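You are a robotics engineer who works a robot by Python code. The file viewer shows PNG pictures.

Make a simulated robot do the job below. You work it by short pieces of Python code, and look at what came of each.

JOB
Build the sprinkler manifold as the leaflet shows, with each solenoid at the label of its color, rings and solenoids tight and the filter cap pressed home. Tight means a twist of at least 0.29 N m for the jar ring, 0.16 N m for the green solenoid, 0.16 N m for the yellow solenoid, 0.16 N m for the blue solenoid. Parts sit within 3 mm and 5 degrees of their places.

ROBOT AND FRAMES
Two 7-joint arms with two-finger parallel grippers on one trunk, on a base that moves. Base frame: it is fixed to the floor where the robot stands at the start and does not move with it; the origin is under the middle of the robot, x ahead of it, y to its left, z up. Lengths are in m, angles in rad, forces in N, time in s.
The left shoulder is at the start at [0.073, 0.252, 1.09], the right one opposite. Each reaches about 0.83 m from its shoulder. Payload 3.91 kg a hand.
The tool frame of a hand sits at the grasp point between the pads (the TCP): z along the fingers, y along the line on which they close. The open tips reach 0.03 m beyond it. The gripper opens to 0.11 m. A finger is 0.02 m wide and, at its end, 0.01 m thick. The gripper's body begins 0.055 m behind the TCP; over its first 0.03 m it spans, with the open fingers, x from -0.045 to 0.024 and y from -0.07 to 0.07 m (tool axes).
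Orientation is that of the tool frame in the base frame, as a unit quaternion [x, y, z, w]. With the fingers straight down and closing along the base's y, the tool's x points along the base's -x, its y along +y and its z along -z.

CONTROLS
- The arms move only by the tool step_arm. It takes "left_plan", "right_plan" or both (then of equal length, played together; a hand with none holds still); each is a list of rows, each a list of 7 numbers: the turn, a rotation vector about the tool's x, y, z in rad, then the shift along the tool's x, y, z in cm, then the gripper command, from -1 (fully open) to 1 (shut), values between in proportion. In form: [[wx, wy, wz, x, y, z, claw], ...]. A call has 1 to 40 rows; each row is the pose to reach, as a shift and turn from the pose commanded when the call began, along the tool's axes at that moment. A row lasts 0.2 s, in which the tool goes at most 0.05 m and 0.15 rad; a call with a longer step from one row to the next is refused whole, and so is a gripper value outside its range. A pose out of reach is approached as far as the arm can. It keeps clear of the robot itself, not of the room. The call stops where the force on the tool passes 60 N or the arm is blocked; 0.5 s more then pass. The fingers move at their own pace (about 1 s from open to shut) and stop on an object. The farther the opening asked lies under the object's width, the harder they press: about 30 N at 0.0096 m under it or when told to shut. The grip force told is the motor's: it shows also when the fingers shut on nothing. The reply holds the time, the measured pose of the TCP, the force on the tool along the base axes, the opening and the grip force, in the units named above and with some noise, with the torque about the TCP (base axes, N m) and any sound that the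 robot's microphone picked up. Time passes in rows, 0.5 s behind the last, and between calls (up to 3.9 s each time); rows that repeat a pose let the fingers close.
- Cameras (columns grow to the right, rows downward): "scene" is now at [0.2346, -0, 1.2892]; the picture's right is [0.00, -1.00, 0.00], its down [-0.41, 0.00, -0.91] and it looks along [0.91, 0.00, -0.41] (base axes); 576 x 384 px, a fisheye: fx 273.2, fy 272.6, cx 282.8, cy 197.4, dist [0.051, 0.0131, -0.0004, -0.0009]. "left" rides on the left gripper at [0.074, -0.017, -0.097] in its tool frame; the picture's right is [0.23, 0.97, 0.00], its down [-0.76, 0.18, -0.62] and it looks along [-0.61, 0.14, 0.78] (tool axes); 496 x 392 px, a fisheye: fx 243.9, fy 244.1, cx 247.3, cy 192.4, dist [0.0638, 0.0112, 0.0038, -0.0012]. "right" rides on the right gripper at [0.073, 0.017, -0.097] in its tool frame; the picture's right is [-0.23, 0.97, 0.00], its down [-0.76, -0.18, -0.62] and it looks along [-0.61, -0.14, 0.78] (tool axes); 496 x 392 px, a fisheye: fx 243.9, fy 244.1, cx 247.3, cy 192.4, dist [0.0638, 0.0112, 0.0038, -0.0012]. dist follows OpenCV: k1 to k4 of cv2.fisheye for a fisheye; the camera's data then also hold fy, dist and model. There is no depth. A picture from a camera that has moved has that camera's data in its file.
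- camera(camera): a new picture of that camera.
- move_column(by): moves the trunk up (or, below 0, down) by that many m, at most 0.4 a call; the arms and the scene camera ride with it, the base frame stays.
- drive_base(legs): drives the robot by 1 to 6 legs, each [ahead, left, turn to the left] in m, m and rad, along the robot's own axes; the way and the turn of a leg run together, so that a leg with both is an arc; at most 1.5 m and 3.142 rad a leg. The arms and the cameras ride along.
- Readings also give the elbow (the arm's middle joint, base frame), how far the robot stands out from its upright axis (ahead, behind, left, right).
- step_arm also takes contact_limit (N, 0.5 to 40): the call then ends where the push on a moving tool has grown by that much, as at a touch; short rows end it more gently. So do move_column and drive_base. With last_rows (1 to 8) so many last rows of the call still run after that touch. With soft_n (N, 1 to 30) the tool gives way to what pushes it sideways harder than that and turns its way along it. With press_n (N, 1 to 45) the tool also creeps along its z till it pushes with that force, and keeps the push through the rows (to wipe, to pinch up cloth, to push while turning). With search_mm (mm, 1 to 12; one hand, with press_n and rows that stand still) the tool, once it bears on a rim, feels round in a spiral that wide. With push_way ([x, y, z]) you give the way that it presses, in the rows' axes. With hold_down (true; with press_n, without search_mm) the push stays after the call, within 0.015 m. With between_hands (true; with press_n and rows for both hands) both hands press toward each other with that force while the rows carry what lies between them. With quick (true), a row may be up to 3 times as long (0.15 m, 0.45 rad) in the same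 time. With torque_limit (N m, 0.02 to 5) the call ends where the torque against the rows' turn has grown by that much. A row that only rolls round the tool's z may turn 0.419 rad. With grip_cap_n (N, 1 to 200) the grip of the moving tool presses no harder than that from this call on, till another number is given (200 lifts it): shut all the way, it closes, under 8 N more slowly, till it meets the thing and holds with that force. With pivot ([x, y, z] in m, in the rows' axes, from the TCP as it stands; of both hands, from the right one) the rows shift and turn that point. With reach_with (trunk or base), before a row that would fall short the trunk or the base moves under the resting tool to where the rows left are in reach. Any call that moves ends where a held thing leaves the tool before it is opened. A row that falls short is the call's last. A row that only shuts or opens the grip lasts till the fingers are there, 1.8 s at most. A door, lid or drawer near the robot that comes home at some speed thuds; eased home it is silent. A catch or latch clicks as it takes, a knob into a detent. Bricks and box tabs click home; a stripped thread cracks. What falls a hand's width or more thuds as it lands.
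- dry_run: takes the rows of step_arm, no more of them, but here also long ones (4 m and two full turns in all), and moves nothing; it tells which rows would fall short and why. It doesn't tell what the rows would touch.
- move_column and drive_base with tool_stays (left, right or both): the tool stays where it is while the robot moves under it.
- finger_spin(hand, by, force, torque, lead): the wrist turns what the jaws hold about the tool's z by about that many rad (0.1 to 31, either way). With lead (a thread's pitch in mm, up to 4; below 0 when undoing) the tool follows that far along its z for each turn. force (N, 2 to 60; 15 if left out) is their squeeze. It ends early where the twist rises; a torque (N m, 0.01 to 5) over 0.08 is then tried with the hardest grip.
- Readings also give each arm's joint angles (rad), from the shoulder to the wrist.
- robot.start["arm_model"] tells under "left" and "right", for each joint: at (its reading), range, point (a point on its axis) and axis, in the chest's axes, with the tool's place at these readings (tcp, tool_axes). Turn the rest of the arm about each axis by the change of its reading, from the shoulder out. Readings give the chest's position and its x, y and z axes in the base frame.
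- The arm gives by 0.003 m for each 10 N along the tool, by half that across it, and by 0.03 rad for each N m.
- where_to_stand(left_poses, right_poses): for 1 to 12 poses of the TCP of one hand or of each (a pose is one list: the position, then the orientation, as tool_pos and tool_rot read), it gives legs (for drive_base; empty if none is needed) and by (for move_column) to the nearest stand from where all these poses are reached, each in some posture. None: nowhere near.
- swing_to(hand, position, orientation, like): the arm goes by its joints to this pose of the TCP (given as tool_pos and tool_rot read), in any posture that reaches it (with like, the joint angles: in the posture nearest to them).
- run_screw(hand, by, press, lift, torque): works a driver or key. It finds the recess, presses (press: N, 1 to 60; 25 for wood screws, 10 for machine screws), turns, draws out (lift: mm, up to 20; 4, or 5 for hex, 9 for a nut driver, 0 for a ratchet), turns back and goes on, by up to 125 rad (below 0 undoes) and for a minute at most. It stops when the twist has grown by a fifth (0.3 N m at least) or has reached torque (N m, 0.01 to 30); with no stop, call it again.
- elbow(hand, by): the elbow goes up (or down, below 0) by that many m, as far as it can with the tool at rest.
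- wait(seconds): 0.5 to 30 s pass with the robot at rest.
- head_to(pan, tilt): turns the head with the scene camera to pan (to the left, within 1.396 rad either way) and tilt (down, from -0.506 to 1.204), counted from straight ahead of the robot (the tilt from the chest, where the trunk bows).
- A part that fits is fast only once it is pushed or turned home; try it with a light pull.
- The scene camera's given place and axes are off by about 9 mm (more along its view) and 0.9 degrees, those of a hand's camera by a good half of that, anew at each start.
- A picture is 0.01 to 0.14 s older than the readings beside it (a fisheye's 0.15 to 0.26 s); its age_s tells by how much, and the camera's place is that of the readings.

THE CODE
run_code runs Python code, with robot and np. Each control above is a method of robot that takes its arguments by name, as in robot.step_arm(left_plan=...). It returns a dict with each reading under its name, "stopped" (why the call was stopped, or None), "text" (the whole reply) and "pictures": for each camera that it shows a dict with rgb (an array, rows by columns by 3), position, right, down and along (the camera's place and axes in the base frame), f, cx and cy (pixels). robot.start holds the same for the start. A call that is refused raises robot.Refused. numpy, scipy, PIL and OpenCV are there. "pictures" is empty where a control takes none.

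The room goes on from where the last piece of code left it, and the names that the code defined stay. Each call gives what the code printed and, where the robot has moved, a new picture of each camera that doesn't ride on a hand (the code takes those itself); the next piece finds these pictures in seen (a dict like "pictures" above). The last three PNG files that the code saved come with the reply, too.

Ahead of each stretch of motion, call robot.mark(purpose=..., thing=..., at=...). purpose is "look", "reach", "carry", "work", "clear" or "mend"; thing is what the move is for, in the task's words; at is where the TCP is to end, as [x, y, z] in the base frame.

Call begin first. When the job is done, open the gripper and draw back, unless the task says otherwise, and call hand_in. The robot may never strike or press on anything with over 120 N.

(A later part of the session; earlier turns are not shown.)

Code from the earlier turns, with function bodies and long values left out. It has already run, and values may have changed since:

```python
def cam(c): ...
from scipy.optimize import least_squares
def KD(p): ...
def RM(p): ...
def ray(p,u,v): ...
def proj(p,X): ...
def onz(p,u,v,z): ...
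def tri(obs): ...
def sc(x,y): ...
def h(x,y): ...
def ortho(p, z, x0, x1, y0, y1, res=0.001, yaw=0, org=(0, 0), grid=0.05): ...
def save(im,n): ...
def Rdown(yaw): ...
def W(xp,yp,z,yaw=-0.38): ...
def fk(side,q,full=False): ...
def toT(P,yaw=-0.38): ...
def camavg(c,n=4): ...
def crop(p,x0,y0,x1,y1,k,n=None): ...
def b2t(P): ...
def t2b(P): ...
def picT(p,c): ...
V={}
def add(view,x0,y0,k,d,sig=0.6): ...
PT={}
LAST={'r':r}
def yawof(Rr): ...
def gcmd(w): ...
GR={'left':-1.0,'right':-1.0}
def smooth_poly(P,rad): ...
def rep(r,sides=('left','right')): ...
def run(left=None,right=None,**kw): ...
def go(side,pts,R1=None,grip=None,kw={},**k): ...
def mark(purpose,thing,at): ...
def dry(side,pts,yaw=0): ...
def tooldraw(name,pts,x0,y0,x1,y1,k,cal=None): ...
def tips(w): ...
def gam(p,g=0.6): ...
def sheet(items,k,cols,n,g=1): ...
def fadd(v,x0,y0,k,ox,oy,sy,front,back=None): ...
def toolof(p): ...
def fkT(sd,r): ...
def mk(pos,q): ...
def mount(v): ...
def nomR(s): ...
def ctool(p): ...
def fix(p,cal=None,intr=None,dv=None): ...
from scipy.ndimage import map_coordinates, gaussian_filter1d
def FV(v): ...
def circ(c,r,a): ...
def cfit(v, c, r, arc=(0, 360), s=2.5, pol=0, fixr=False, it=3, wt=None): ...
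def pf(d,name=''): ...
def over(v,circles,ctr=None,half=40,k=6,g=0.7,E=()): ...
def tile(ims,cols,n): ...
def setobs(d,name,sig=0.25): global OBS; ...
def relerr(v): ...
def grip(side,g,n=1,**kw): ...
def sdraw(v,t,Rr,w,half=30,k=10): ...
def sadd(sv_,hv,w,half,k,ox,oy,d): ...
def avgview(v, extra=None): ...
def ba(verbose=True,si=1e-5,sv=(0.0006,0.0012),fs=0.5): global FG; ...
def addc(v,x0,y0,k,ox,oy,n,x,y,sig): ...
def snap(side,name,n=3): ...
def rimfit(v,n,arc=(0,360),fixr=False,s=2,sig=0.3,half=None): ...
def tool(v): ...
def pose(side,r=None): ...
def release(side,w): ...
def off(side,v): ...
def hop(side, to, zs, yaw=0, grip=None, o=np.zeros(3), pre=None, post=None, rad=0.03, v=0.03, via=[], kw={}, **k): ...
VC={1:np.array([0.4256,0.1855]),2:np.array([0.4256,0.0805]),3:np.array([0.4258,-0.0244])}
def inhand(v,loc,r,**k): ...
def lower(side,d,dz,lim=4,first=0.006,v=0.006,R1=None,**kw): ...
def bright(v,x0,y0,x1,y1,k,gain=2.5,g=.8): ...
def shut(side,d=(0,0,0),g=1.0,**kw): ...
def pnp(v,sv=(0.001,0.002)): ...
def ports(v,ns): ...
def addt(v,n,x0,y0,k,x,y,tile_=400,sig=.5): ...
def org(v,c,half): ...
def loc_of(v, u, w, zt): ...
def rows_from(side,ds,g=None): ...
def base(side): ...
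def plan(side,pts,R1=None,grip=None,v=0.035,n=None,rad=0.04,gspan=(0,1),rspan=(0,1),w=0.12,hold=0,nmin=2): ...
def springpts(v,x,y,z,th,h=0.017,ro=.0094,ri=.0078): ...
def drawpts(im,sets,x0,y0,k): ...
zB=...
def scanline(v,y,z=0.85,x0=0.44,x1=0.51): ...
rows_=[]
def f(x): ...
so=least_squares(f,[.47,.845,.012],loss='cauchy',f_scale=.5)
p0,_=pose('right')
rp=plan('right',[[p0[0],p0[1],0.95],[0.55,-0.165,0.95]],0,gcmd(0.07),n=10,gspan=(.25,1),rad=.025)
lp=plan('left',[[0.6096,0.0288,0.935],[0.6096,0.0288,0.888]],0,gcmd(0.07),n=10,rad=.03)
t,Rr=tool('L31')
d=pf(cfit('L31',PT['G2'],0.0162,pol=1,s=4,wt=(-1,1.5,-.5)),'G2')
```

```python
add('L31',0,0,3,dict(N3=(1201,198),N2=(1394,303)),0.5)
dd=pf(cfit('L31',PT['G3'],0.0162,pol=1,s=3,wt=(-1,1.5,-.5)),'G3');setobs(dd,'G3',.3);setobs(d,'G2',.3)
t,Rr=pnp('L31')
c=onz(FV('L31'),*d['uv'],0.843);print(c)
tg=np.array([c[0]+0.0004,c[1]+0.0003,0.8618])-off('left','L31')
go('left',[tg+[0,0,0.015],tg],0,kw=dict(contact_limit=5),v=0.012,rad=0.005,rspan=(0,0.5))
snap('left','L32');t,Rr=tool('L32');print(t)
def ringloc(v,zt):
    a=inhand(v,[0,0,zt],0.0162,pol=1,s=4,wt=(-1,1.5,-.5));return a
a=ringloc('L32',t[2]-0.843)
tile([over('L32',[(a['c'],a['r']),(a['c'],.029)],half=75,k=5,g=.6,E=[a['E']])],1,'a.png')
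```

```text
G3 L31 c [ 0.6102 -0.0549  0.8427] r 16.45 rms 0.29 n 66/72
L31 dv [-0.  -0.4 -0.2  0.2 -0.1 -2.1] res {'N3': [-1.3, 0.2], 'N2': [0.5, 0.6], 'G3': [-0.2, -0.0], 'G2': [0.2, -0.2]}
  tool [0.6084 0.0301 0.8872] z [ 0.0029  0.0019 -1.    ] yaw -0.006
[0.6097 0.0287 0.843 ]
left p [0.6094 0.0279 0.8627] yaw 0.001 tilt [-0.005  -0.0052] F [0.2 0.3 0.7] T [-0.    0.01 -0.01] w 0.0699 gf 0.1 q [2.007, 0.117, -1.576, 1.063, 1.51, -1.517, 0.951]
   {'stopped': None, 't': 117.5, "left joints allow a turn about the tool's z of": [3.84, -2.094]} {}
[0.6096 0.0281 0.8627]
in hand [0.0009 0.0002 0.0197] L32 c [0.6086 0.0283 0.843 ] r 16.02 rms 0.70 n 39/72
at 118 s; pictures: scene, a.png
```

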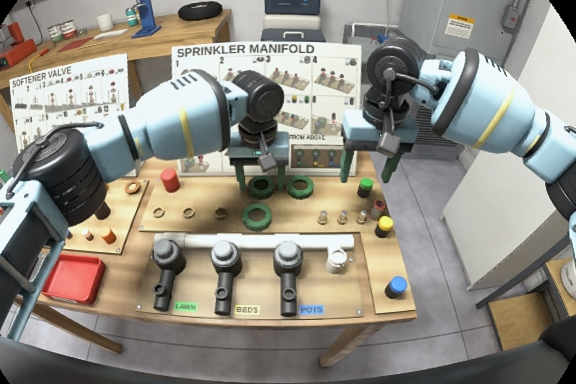

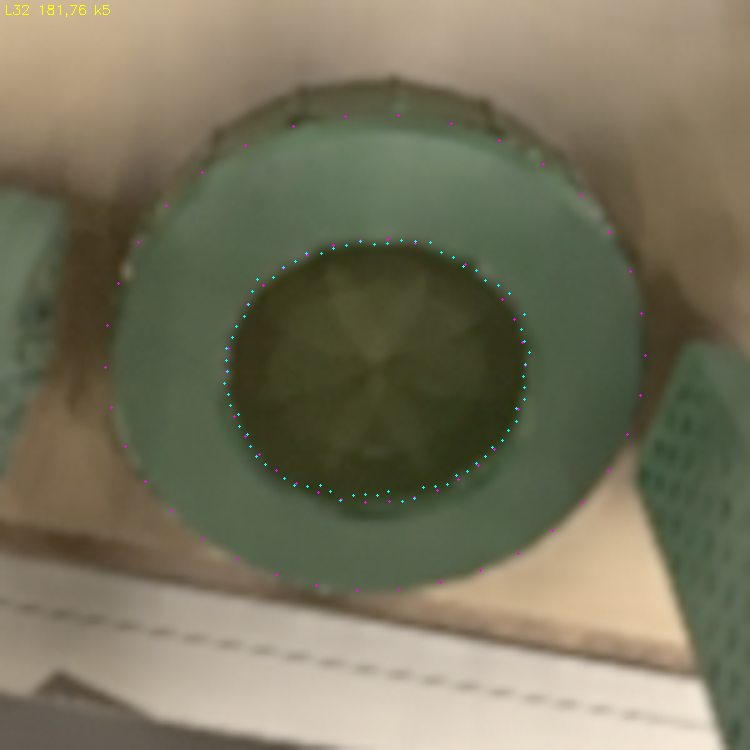

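```python
shut('left',grip_cap_n=25)
snap('left','L33');zG=np.mean([ctool(V[v])[0][2] for v in('L32','L33')]);print(zG)
assert 0.054<LAST['r']['left_grip_width']<0.061 and LAST['r']['left_gripper_force']>12
mark('carry','jar ring',[*VC[1],0.90])
hop('left',[0.4258,0.1857,0.931],0.947,0,v=0.035)
snap('left','L34',5);ports('L34',['O1']);t,Rr=pnp('L34')
crop(gam(V['L34'],.7),0,0,496,280,3,'a.png')
zt=zG-0.843
c=t+Rr.apply([0,0,zt])
tile([over('L34',[(c,.0165),(c,.0285),([.4256,.1855,.890],.013),([.4256,.1855,.871],.0247)],half=70,k=7,g=.6)],1,'b.png')
```

```text
left p [0.6093 0.0276 0.8639] yaw 0.003 tilt [-0.005  -0.0052] F [ 0.5  0.9 -0.5] T [0.02 0.01 0.02] w 0.0572 gf 23.5 q [2.007, 0.119, -1.576, 1.066, 1.51, -1.517, 0.951]
   {'stopped': None, 't': 118.3, "left joints allow a turn about the tool's z of": [3.84, -2.094]} {'left_mean force': [-0.26, 0.3, 0.04], 'right_mean force': [-0.29, 0.12, 0.1]}
0.8629947873990063
left p [0.4268 0.1869 0.9313] yaw 0.003 tilt [0.0026 0.0067] F [ 0.9 -0.7  0.2] T [-0.04  0.01  0.03] w 0.0572 gf 23.1 q [2.058, 0.824, -1.492, 2.149, 1.587, -1.635, 1.328]
   {'stopped': None, 't': 121.2, "left joints allow a turn about the tool's z of": [4.189, -1.571]} {}
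O1 L34 c [0.3615 0.186  0.8623] r 7.33 rms 0.13 n 72/72
L34 dv [-0.7 -0.2 -0.  -0.1  0.4  0. ] res {'O1': [0.0, -0.0]}
  tool [0.4256 0.1867 0.9307] z [ 0.0007  0.0057 -1.    ] yaw 0.002
at 121 s; pictures: scene, a.png, b.png
```

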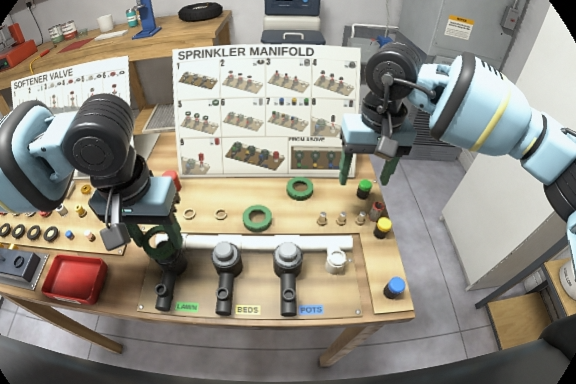

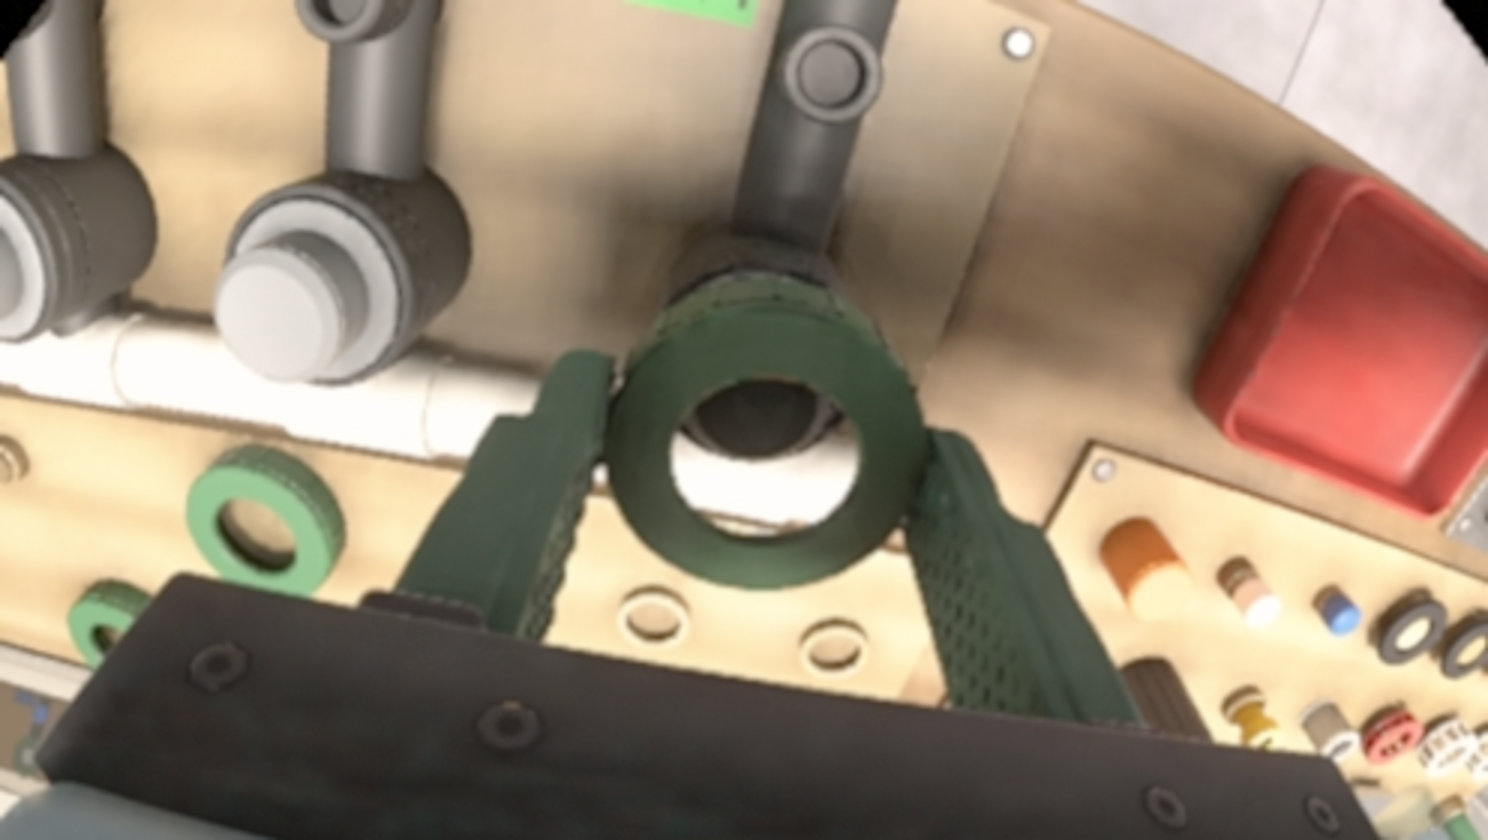

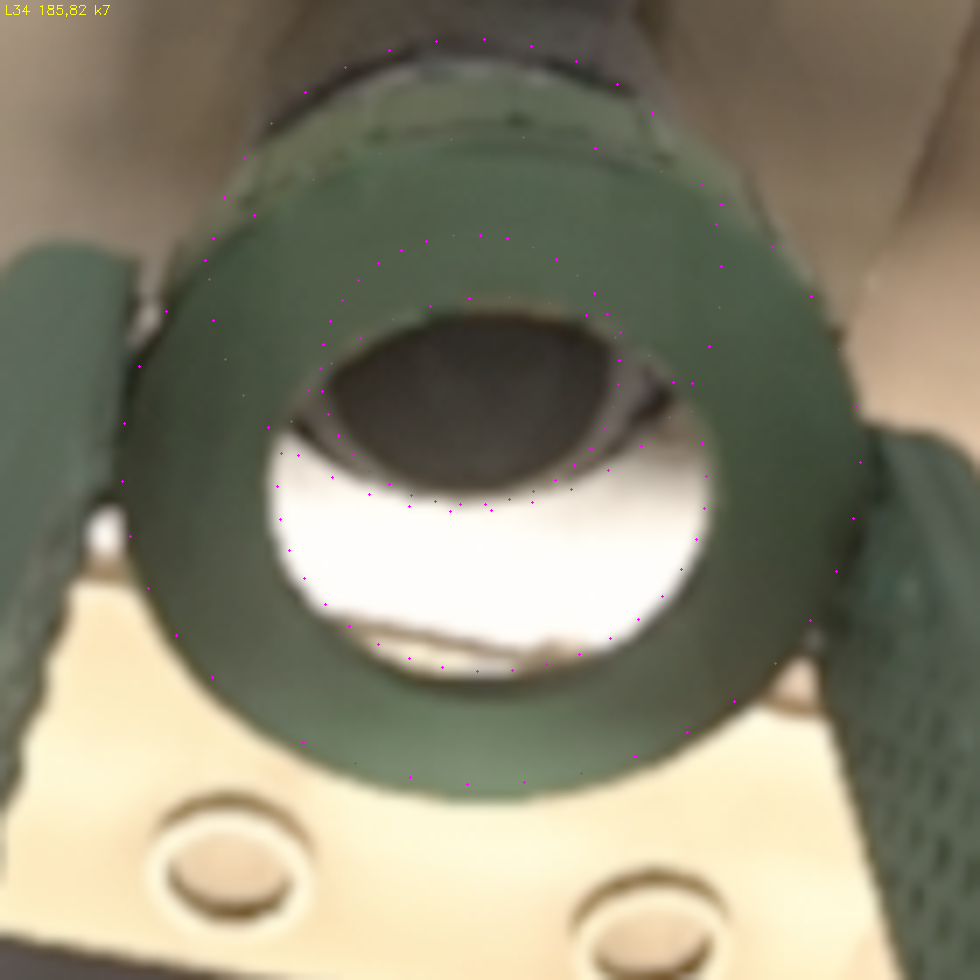

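```python
lower('left',(-0.0002,-0.0007),0.038,lim=4,v=0.006,R1=0)
snap('left','L35',5);ports('L35',['O1']);t,Rr=pnp('L35');print('ring bottom',t[2]-zG+0.8285)
tile([bright('L34',185,75,330,215,5,1.8),bright('L35',185,75,330,215,5,1.8)],2,'b.png')
```

```text
left p [0.4255 0.1858 0.9019] yaw 0.003 tilt [ 0.0009 -0.0039] F [1.  0.6 0.4] T [ 0.08 -0.04  0.  ] w 0.0572 gf 23.0 q [1.997, 0.829, -1.52, 2.15, 1.515, -1.588, 1.323]
   {'stopped': "stopped in row 8 (left hand): the force on the tool changed by as much as was asked; the commanded pose now lies on the row's line, as far along as the tool got", 't': 123.4, "left joints allow a turn about the tool's z of": [4.189, -1.571], 'stopped in row 8 (left hand)': "the force on the tool changed by as much as was asked; the commanded pose now lies on the row's line, as far along as the tool got"} {}
O1 L35 c [0.3612 0.1859 0.8623] r 7.54 rms 0.14 n 72/72
L35 dv [-0.4 -0.1 -0.  -0.1  0.2  0. ] res {'O1': [-0.0, -0.0]}
  tool [0.4255 0.1857 0.902 ] z [ 0.0003 -0.0037 -1.    ] yaw 0.004
ring bottom 0.8674581401663227
at 123 s; pictures: scene, b.png
```

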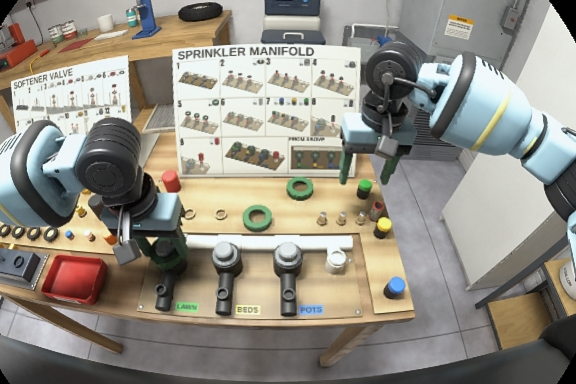

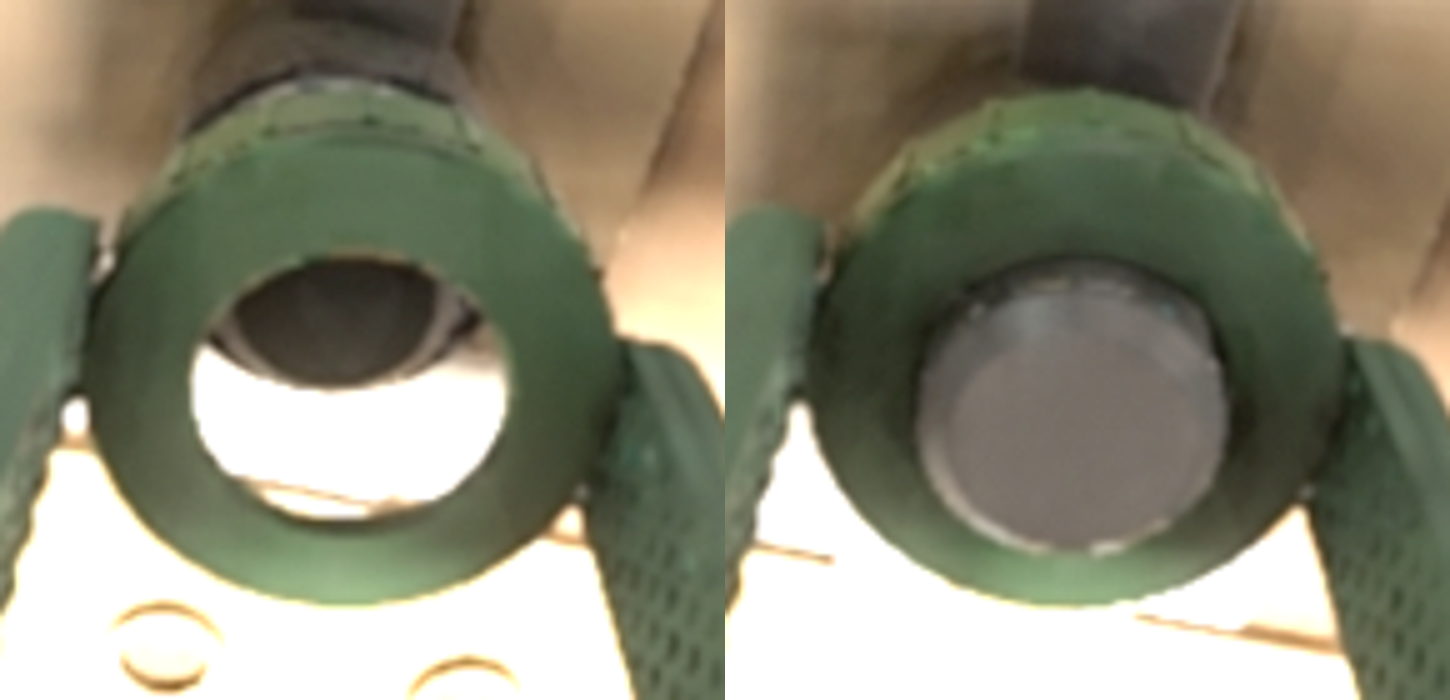

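```python
mark('work','jar ring',[*VC[1],0.896])
def turn(side,ang,press=5,tl=0.15,step=0.33,**kw):
    n=int(np.ceil(abs(ang)/step))+1;w_=np.r_[0.5,np.ones(n-2),0.5];a=np.cumsum(w_)/w_.sum()*ang
    k={'press_n':press} if press else {}
    return run(**{side:[[0,0,float(x),0,0,0,GR[side]] for x in a]},torque_limit=tl,**k,**kw)
r=turn('left',3.9)
snap('left','L36');print(ctool(V['L36'])[0])
crop(gam(V['L36'],.7),0,0,496,280,3,'a.png')
```

```text
left p [0.4268 0.1864 0.8994] yaw 2.385 tilt [ 0.002  -0.0003] F [2.3 0.4 4.7] T [0.01 0.07 0.07] w 0.0572 gf 22.7 q [1.948, 0.824, -1.466, 2.147, 1.496, -1.621, -2.583]
   {'stopped': None, 't': 126.7, "left joints allow a turn about the tool's z of": [0.349, -5.585]} {}
[0.4269 0.1864 0.8993]
at 127 s; pictures: scene, a.png
```

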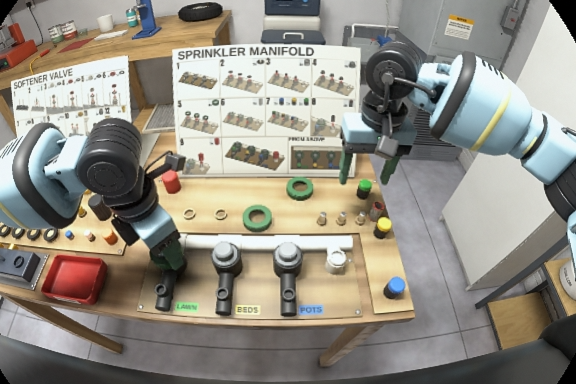

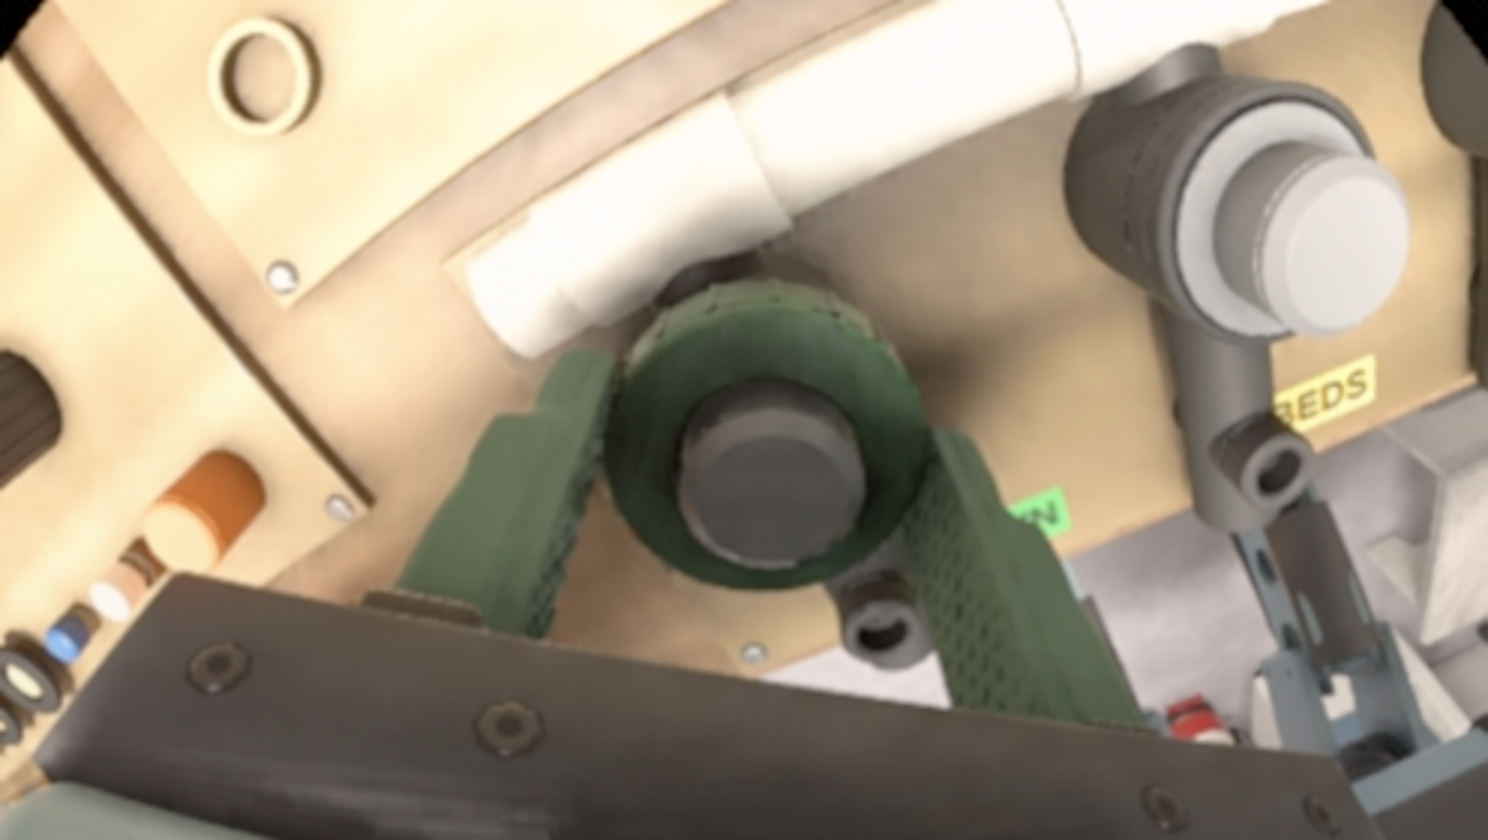

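```python
def spin(side,by,force,torque,lead):
    r=robot.finger_spin(hand=side,by=by,force=force,torque=torque,lead=lead);LAST['r']=r;GR[side]=gcmd(r[side+'_grip_width']);rep(r,[side]);return r
r=spin('left',12,20,0.42,3.5)
print(r['text'][-500:])
snap('left','L37');print(ctool(V['L37'])[0])
crop(gam(V['L37'],.7),0,0,496,280,3,'a.png')
```

```text
left p [0.4264 0.1846 0.8973] yaw 2.954 tilt [-0.0015  0.0119] F [-0.4 -0.2  0.3] T [-0.03  0.03  0.01] w 0.0725 gf 0.1 q [1.609, 0.742, -1.08, 2.142, 1.353, -1.894, -2.049]
   {'stopped': None, 't': 170.5, 'fingers rolled': 12.008, 'strokes': 5} {'left_mean force': [-0.17, -0.05, -0.09], 'right_mean force': [-0.04, -0.12, -0.01]}
-0.01, 0.03]
right_grip_width: 0.0694
right_gripper_force: 0.0
right_joint angles: [2.103, 0.585, -1.497, 1.611, -1.552, 1.658, -2.119]
right_elbow: [0.4498, -0.3626, 1.1141]
trunk travel left (down, up): [-0.37, 0.144]
robot x, y, heading: [0.2876, 0.1641, -0.432]
stands out: [0.598, 0.301, 0.532, 0.479]
chest position: [0.3383, 0.1404, 1.1171]
chest axes: [[0.7916, -0.3659, -0.4894], [0.4196, 0.9077, 0.0], [0.4443, -0.2054, 0.872]]
head pan, tilt: [0.0, 0.852]
fingers rolled: 12.008
strokes: 5
[0.4269 0.1857 0.8965]
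at 171 s; pictures: scene, a.png
```

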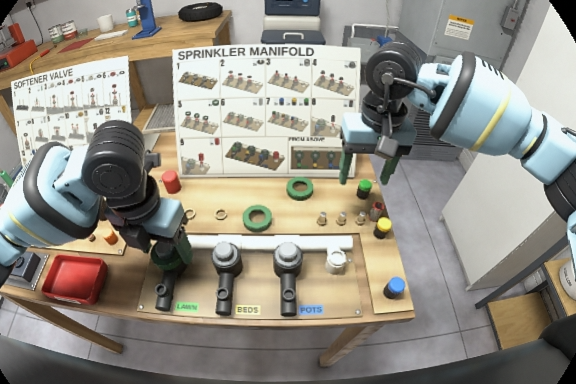

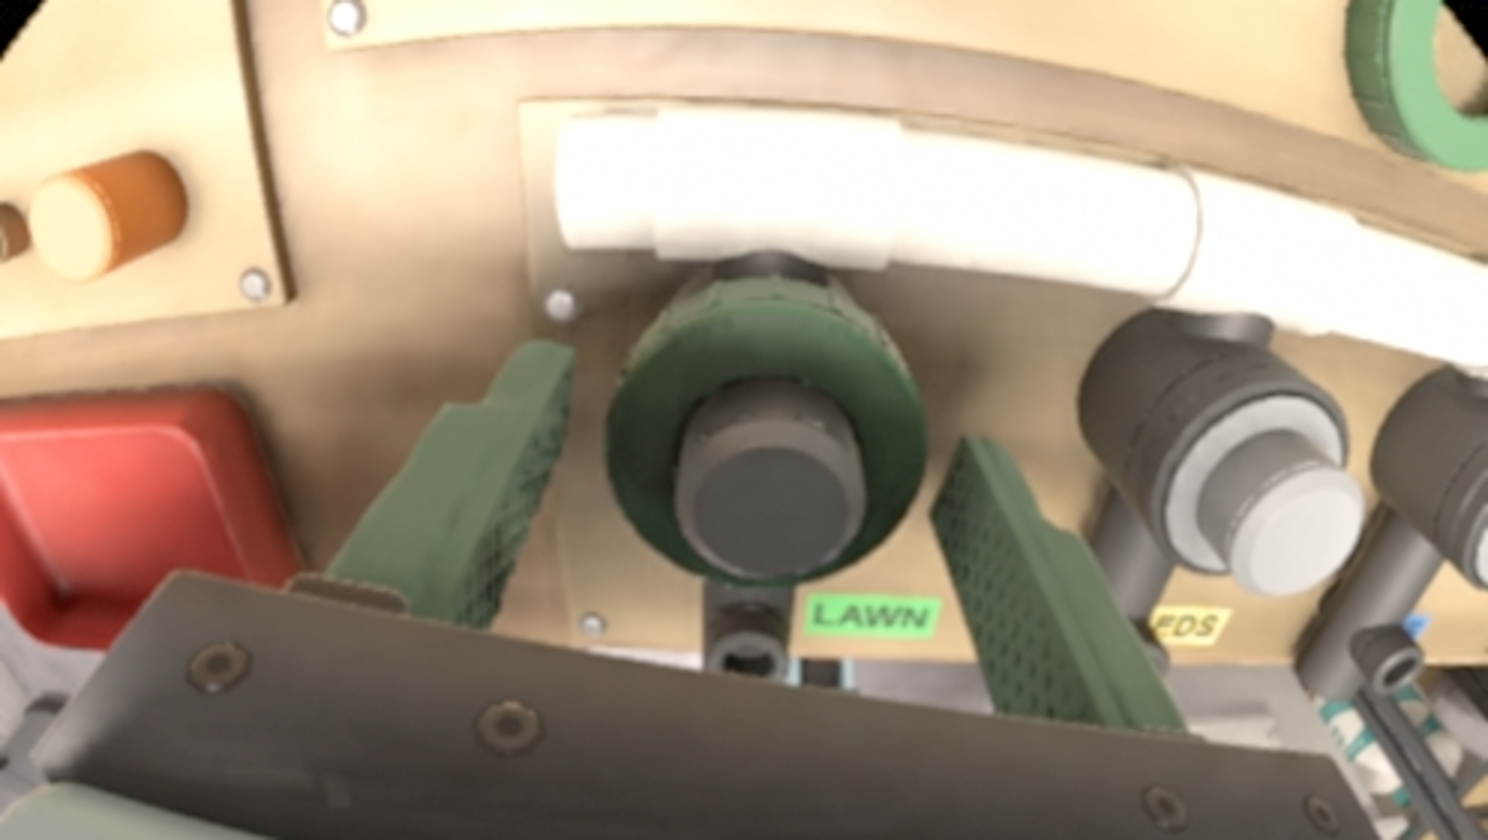

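```python
add('L37',0,0,3,dict(sTFL=(346,16),sO1=(255,285),sBBL=(560,304),sBFL=(593,625)),0.4)
add('L36',0,0,3,dict(sTFL=(283,277),sO1=(338,506),sBFL=(753,654),N1=(265,76)),0.4)
for v in('L36','L37'): pnp(v)
ims=[]
for v in('L35','L36','L37'):
    y_=np.degrees(yawof(tool(v)[1]))
    for z in(0.875,0.881):
        d=pf(cfit(v,[.4256,.1855,z],0.029,pol=0,s=5,arc=[(y_-75,y_-25),(y_+25,y_+75)],fixr=True),'ring')
    ims.append(over(v,[([.4256,.1855,.875],.029),([.4256,.1855,.890],.0125)],half=70,k=4,g=.6))
tile(ims,3,'a.png')
```

```text
L36 dv [-0.4  0.9 -0.3 -0.3 -2.  35.4] res {'sTFL': [0.1, -0.2], 'sO1': [0.6, -0.1], 'sBFL': [0.4, -0.4], 'N1': [-1.4, 0.6]}
  tool [0.4258 0.1852 0.8989] z [ 0.0046 -0.0029 -1.    ] yaw 2.419
L37 dv [-0.7 -0.6 -1.1 -0.6 -0.1 -0.2] res {'sTFL': [-0.1, 0.3], 'sO1': [-0.1, -0.3], 'sBBL': [0.5, 0.1], 'sBFL': [-0.2, -0.2]}
  tool [0.4261 0.1851 0.8954] z [-0.0004  0.0121 -0.9999] yaw 2.953
ring L35 c [0.424  0.1817 0.875 ] r 29.00 rms 1.55 n 4/20
ring L35 c [0.4282 0.1858 0.881 ] r 29.00 rms 0.29 n 20/20
ring L36 c [0.4213 0.1879 0.875 ] r 29.00 rms 0.29 n 16/20
ring L36 c [0.4259 0.1851 0.881 ] r 29.00 rms 0.29 n 15/20
ring L37 c [0.4247 0.1853 0.875 ] r 29.00 rms 0.14 n 20/20
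ring L37 c [0.4304 0.1851 0.881 ] r 29.00 rms 0.83 n 8/20
at 171 s; pictures: a.png
```

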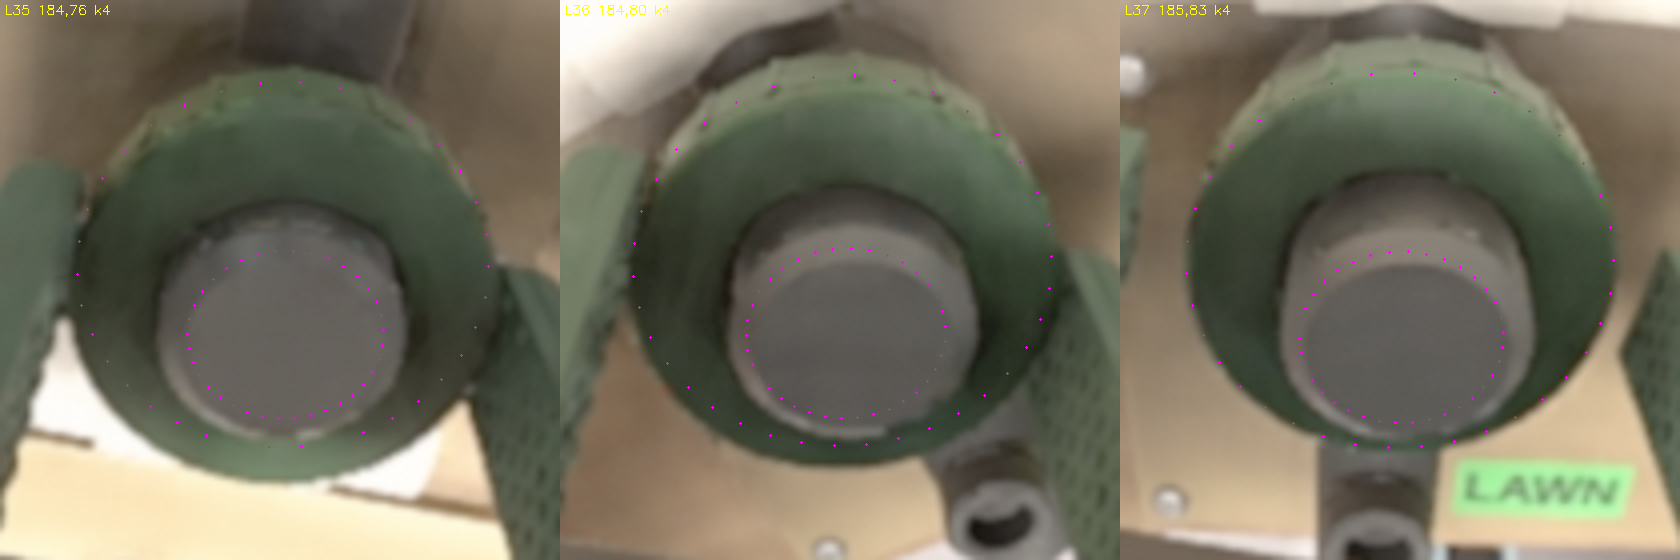

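```python
p0,R0_=pose('left');y_=yawof(R0_)
rows=plan('left',[np.array([0.4256,0.1855,0.8945])-off('left','L37')],y_,n=2);rows.append(rows[-1][:6]+[1.0])
run(left=rows,grip_cap_n=200)
r=turn('left',0.75,press=0,tl=0.38,step=0.07)
```

```text
left p [0.4261 0.1859 0.8955] yaw 2.952 tilt [ 0.0002 -0.002 ] F [ 0.2 -0.6  0.7] T [ 0.11 -0.03 -0.03] w 0.0569 gf 30.5 q [1.648, 0.77, -1.134, 2.145, 1.375, -1.834, -2.047]
   {'stopped': None, 't': 172.1, "left joints allow a turn about the tool's z of": [0.873, -5.061]} {}
left p [0.4262 0.1858 0.8952] yaw 2.208 tilt [-0.0029 -0.0034] F [ 0.1  0.2 -0.2] T [-0.03 -0.    0.05] w 0.0569 gf 30.3 q [1.737, 0.792, -1.236, 2.143, 1.414, -1.768, -2.78]
   {'stopped': None, 't': 174.9, "left joints allow a turn about the tool's z of": [0.175, -5.76]} {}
at 175 s; pictures: scene
```

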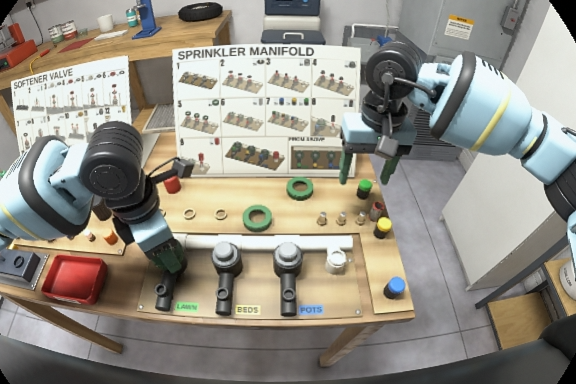

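```python
def rewind(side,ang,wopen,dz=0.0):
    g=gcmd(wopen);n=int(np.ceil(abs(ang)/0.4))+1;w_=np.r_[0.5,np.ones(n-2),0.5];a=-np.cumsum(w_)/w_.sum()*ang
    rows=[[0,0,0,0,0,0,g]]+[[0,0,float(x),0,0,float(dz*100*x/-ang),g] for x in a];rows.append(rows[-1][:6]+[1.0])
    return run(**{side:rows})
rewind('left',5.3,0.067)
r=turn('left',5.3,press=3,tl=0.12,step=0.2)
snap('left','L38');print(ctool(V['L38'])[0])
crop(gam(V['L38'],.7),0,0,496,280,3,'a.png')
```

```text
left p [0.4247 0.184  0.8947] yaw 1.227 tilt [-0.0028 -0.0001] F [ 0.6 -0.3 -1.1] T [0.03 0.01 0.  ] w 0.0567 gf 29.5 q [1.684, 0.775, -1.175, 2.143, 1.393, -1.813, 2.519]
   {'stopped': None, 't': 179.6, "left joints allow a turn about the tool's z of": [5.411, -0.524]} {}
left p [0.4245 0.1856 0.8945] yaw -0.709 tilt [0.0003 0.002 ] F [0.5 0.3 0.6] T [-0.01  0.09 -0.09] w 0.0567 gf 29.9 q [1.723, 0.792, -1.222, 2.149, 1.405, -1.78, 0.59]
   {'stopped': 'stopped in row 12 (left hand): the torque grew by the amount asked; the commanded pose is now the measured one', 't': 182.5, "left joints allow a turn about the tool's z of": [3.491, -2.443], 'stopped in row 12 (left hand)': 'the torque grew by the amount asked; the commanded pose is now the measured one'} {}
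[0.4249 0.1863 0.8947]
at 182 s; pictures: scene, a.png
```

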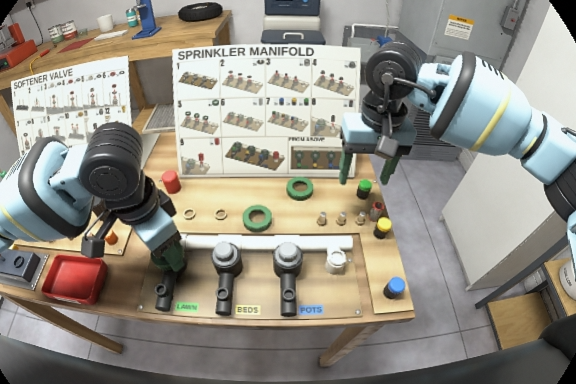

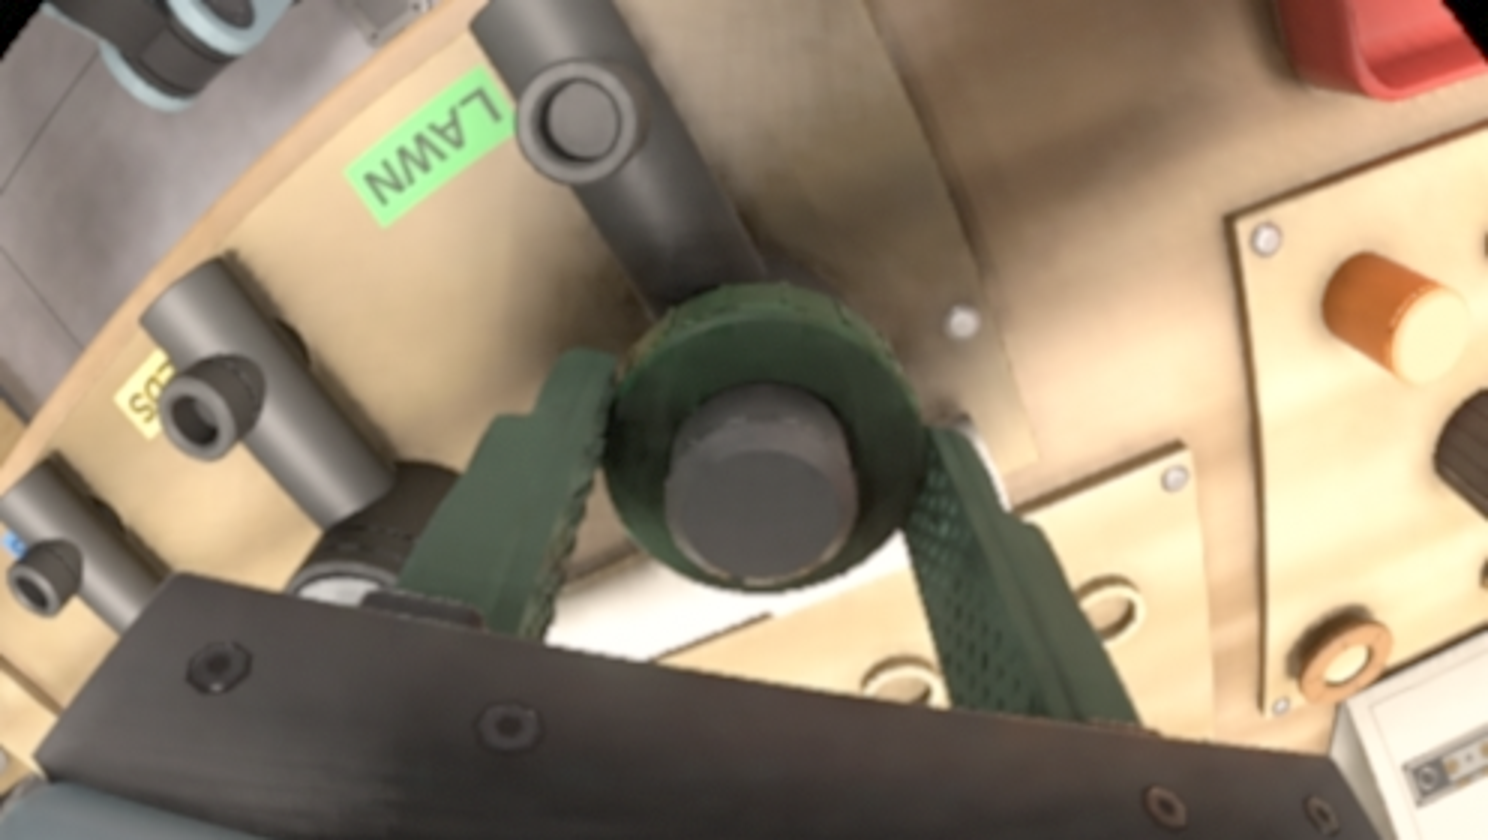

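```python
r=turn('left',1.5,press=0,tl=0.45,step=0.05)
print(r['text'][-400:])
```

```text
left p [0.4255 0.1864 0.8947] yaw -1.351 tilt [0.0018 0.0036] F [-0.8  0.7  0.7] T [-0.02  0.08 -0.14] w 0.0567 gf 29.8 q [1.761, 0.799, -1.26, 2.149, 1.421, -1.756, -0.049]
   {'stopped': 'stopped in row 14 (left hand): the torque grew by the amount asked; the commanded pose is now the measured one', 't': 188.4, "left joints allow a turn about the tool's z of": [2.967, -2.967], 'stopped in row 14 (left hand)': 'the torque grew by the amount asked; the commanded pose is now the measured one'} {}
runk travel left (down, up): [-0.369, 0.145]
robot x, y, heading: [0.2876, 0.1641, -0.432]
stands out: [0.598, 0.301, 0.542, 0.479]
chest position: [0.3368, 0.14, 1.1156]
chest axes: [[0.7906, -0.3655, -0.4912], [0.4196, 0.9077, 0.0], [0.4459, -0.2061, 0.871]]
head pan, tilt: [0.0, 0.852]
stopped in row 14 (left hand): the torque grew by the amount asked; the commanded pose is now the measured one
at 188 s; pictures: scene
```

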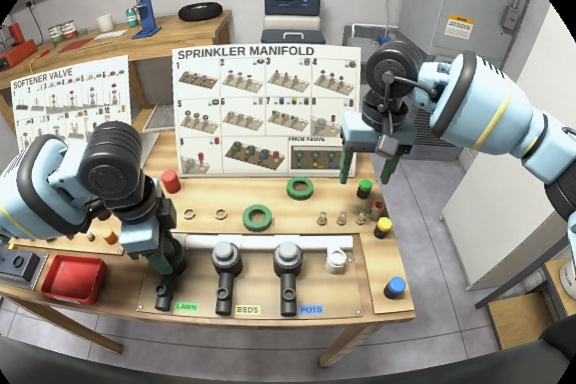

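```python
r=turn('left',0.18,press=0,tl=0.75,step=0.05)
```

```text
left p [0.4256 0.1864 0.8947] yaw -1.509 tilt [0.0027 0.0007] F [-0.5 -0.7 -0.1] T [ 0.07 -0.06  0.51] w 0.0567 gf 29.9 q [1.765, 0.799, -1.264, 2.149, 1.421, -1.754, -0.208]
   {'stopped': None, 't': 190.5, "left joints allow a turn about the tool's z of": [2.793, -3.142]} {}
at 190 s; pictures: scene
```

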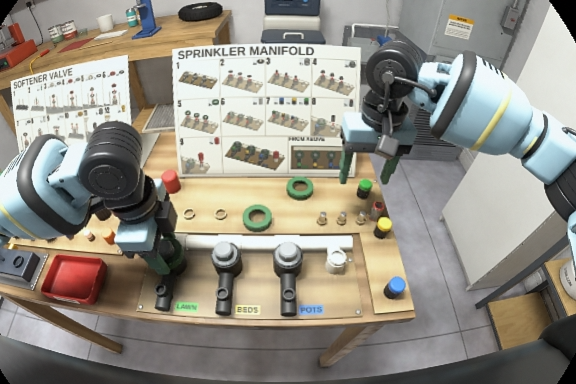

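```python
mark('clear','jar ring',pose('left')[0]);release('left',0.070)
mark('reach','jar ring',[*PT['G1'][:2],0.862])
hop('left',[0.5282,0.0333,0.888],0.945,0,gcmd(0.07),v=0.03,rspan=(0.12,0.85),w=0.14)
snap('left','L39');t,Rr=tool('L39');print(t)
def ringfit(v,c,yaw=0):
    y_=np.degrees(yaw)
    a=cfit(v,c,0.0291,pol=0,s=4,arc=(y_-100,y_+100),fixr=True);b=cfit(v,a['c'],0.0164,pol=0,s=2,arc=(y_+95,y_+265),fixr=True)
    pf(a,'outer');pf(b,'hole');return a,b
a,b=ringfit('L39',PT['G1'])
ringfit('L31',PT['G2']);ringfit('L34',tool('L34')[0]-[0,0,zG-0.843]);print(tool('L34')[0])
tile([over('L39',[(a['c'],a['r']),(b['c'],b['r'])],half=65,k=6,g=.6,E=[a['E'],b['E']])],1,'a.png')
```

```text
left p [0.4257 0.1863 0.8947] yaw -1.520 tilt [0. 0.] F [ 0.4 -0.8 -0.2] T [0.   0.02 0.  ] w 0.0699 gf 0.1 q [1.765, 0.799, -1.264, 2.149, 1.421, -1.754, -0.218]
   {'stopped': None, 't': 191.0, "left joints allow a turn about the tool's z of": [2.793, -3.142]} {'left_mean force': [-0.18, -0.07, -0.03], 'right_mean force': [-0.06, 0.08, 0.03]}
left p [0.5284 0.0323 0.8877] yaw -0.004 tilt [-0.002  -0.0004] F [-0.   0.5  0.2] T [ 0.01  0.   -0.02] w 0.0699 gf 0.1 q [1.918, 0.272, -1.426, 1.52, 1.408, -1.662, 1.229]
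   {'stopped': None, 't': 195.3, "left joints allow a turn about the tool's z of": [4.189, -1.92]} {}
[0.5283 0.0331 0.8868]
outer L39 c [0.5286 0.0326 0.8427] r 29.10 rms 0.19 n 24/40
hole L39 c [0.5289 0.0329 0.8427] r 16.40 rms 0.29 n 25/34
outer L31 c [0.6098 0.0287 0.843 ] r 29.10 rms 0.28 n 35/40
hole L31 c [0.61   0.0289 0.843 ] r 16.40 rms 0.33 n 22/34
outer L34 c [0.4272 0.1872 0.9107] r 29.10 rms 0.15 n 29/40
hole L34 c [0.4265 0.1871 0.9107] r 16.40 rms 0.26 n 27/34
[0.4256 0.1867 0.9307]
at 195 s; pictures: scene, a.png
```

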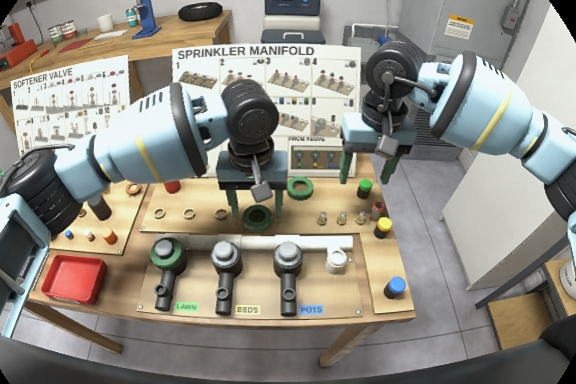

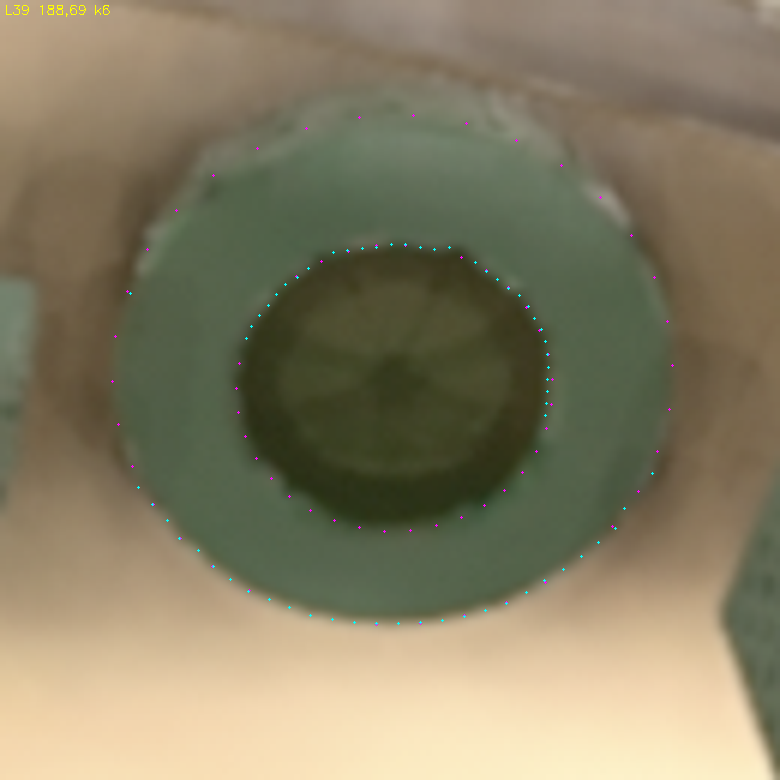

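```python
tg=np.array([0.5287+0.0006,0.0328+0.0002,0.8622])-off('left','L39')
go('left',[tg+[0,0,0.015],tg],0,kw=dict(contact_limit=5),v=0.012,rad=0.005,rspan=(0,0.5))
assert not LAST['r']['stopped']
shut('left')
snap('left','L40');zG=ctool(V['L40'])[0][2];print(zG)
assert 0.054<LAST['r']['left_grip_width']<0.061 and LAST['r']['left_gripper_force']>12
mark('carry','jar ring',[*VC[2],0.902])
hop('left',[0.4254,0.0806,0.931],0.947,0,v=0.035)
snap('left','L41',5);ports('L41',['O2','O1']);t,Rr=pnp('L41')
a,b=ringfit('L41',t-[0,0,zG-0.8427])
crop(gam(V['L41'],.7),0,0,496,280,3,'a.png')
tile([over('L41',[(a['c'],a['r']),(b['c'],b['r']),([.4256,.0806,.892],.0125)],half=70,k=6,g=.6)],1,'b.png')
```

```text
left p [0.5287 0.0323 0.8627] yaw -0.004 tilt [-0.0035 -0.0028] F [ 0.1 -0.5  0.1] T [0.   0.   0.02] w 0.0699 gf 0.0 q [1.88, 0.269, -1.443, 1.506, 1.374, -1.628, 1.216]
   {'stopped': None, 't': 196.7, "left joints allow a turn about the tool's z of": [4.189, -1.745]} {}
left p [0.5286 0.0325 0.8627] yaw -0.004 tilt [ 0.0024 -0.0015] F [-0.2 -0.2 -0.2] T [0.01 0.04 0.  ] w 0.057 gf 29.9 q [1.88, 0.272, -1.445, 1.513, 1.367, -1.625, 1.22]
   {'stopped': None, 't': 197.8, "left joints allow a turn about the tool's z of": [4.189, -1.745]} {'left_mean force': [-0.11, -0.1, 0.05], 'right_mean force': [-0.15, 0.14, -0.09]}
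0.8626305306033244
left p [0.4253 0.08   0.9328] yaw 0.003 tilt [0.0035 0.0028] F [-0.7 -0.2  0.3] T [ 0.04 -0.01 -0.02] w 0.057 gf 30.4 q [1.991, 0.492, -1.421, 2.019, 1.543, -1.705, 1.524]
   {'stopped': None, 't': 199.7, "left joints allow a turn about the tool's z of": [4.538, -1.396]} {}
O2 L41 c [0.3619 0.0797 0.8629] r 7.32 rms 0.15 n 72/72
O1 L41 c [0.3616 0.1844 0.8623] r 6.46 rms 0.15 n 59/72
L41 dv [-1.   0.7  0.6  0.7  0.6 -0.8] res {'O2': [0.0, -0.1], 'O1': [-0.0, 0.1]}
  tool [0.4252 0.0811 0.9325] z [ 0.001   0.0027 -1.    ] yaw 0.001
outer L41 c [0.4256 0.0813 0.9126] r 29.10 rms 0.14 n 30/40
hole L41 c [0.4254 0.0814 0.9126] r 16.40 rms 0.31 n 21/34
at 200 s; pictures: scene, a.png, b.png
```

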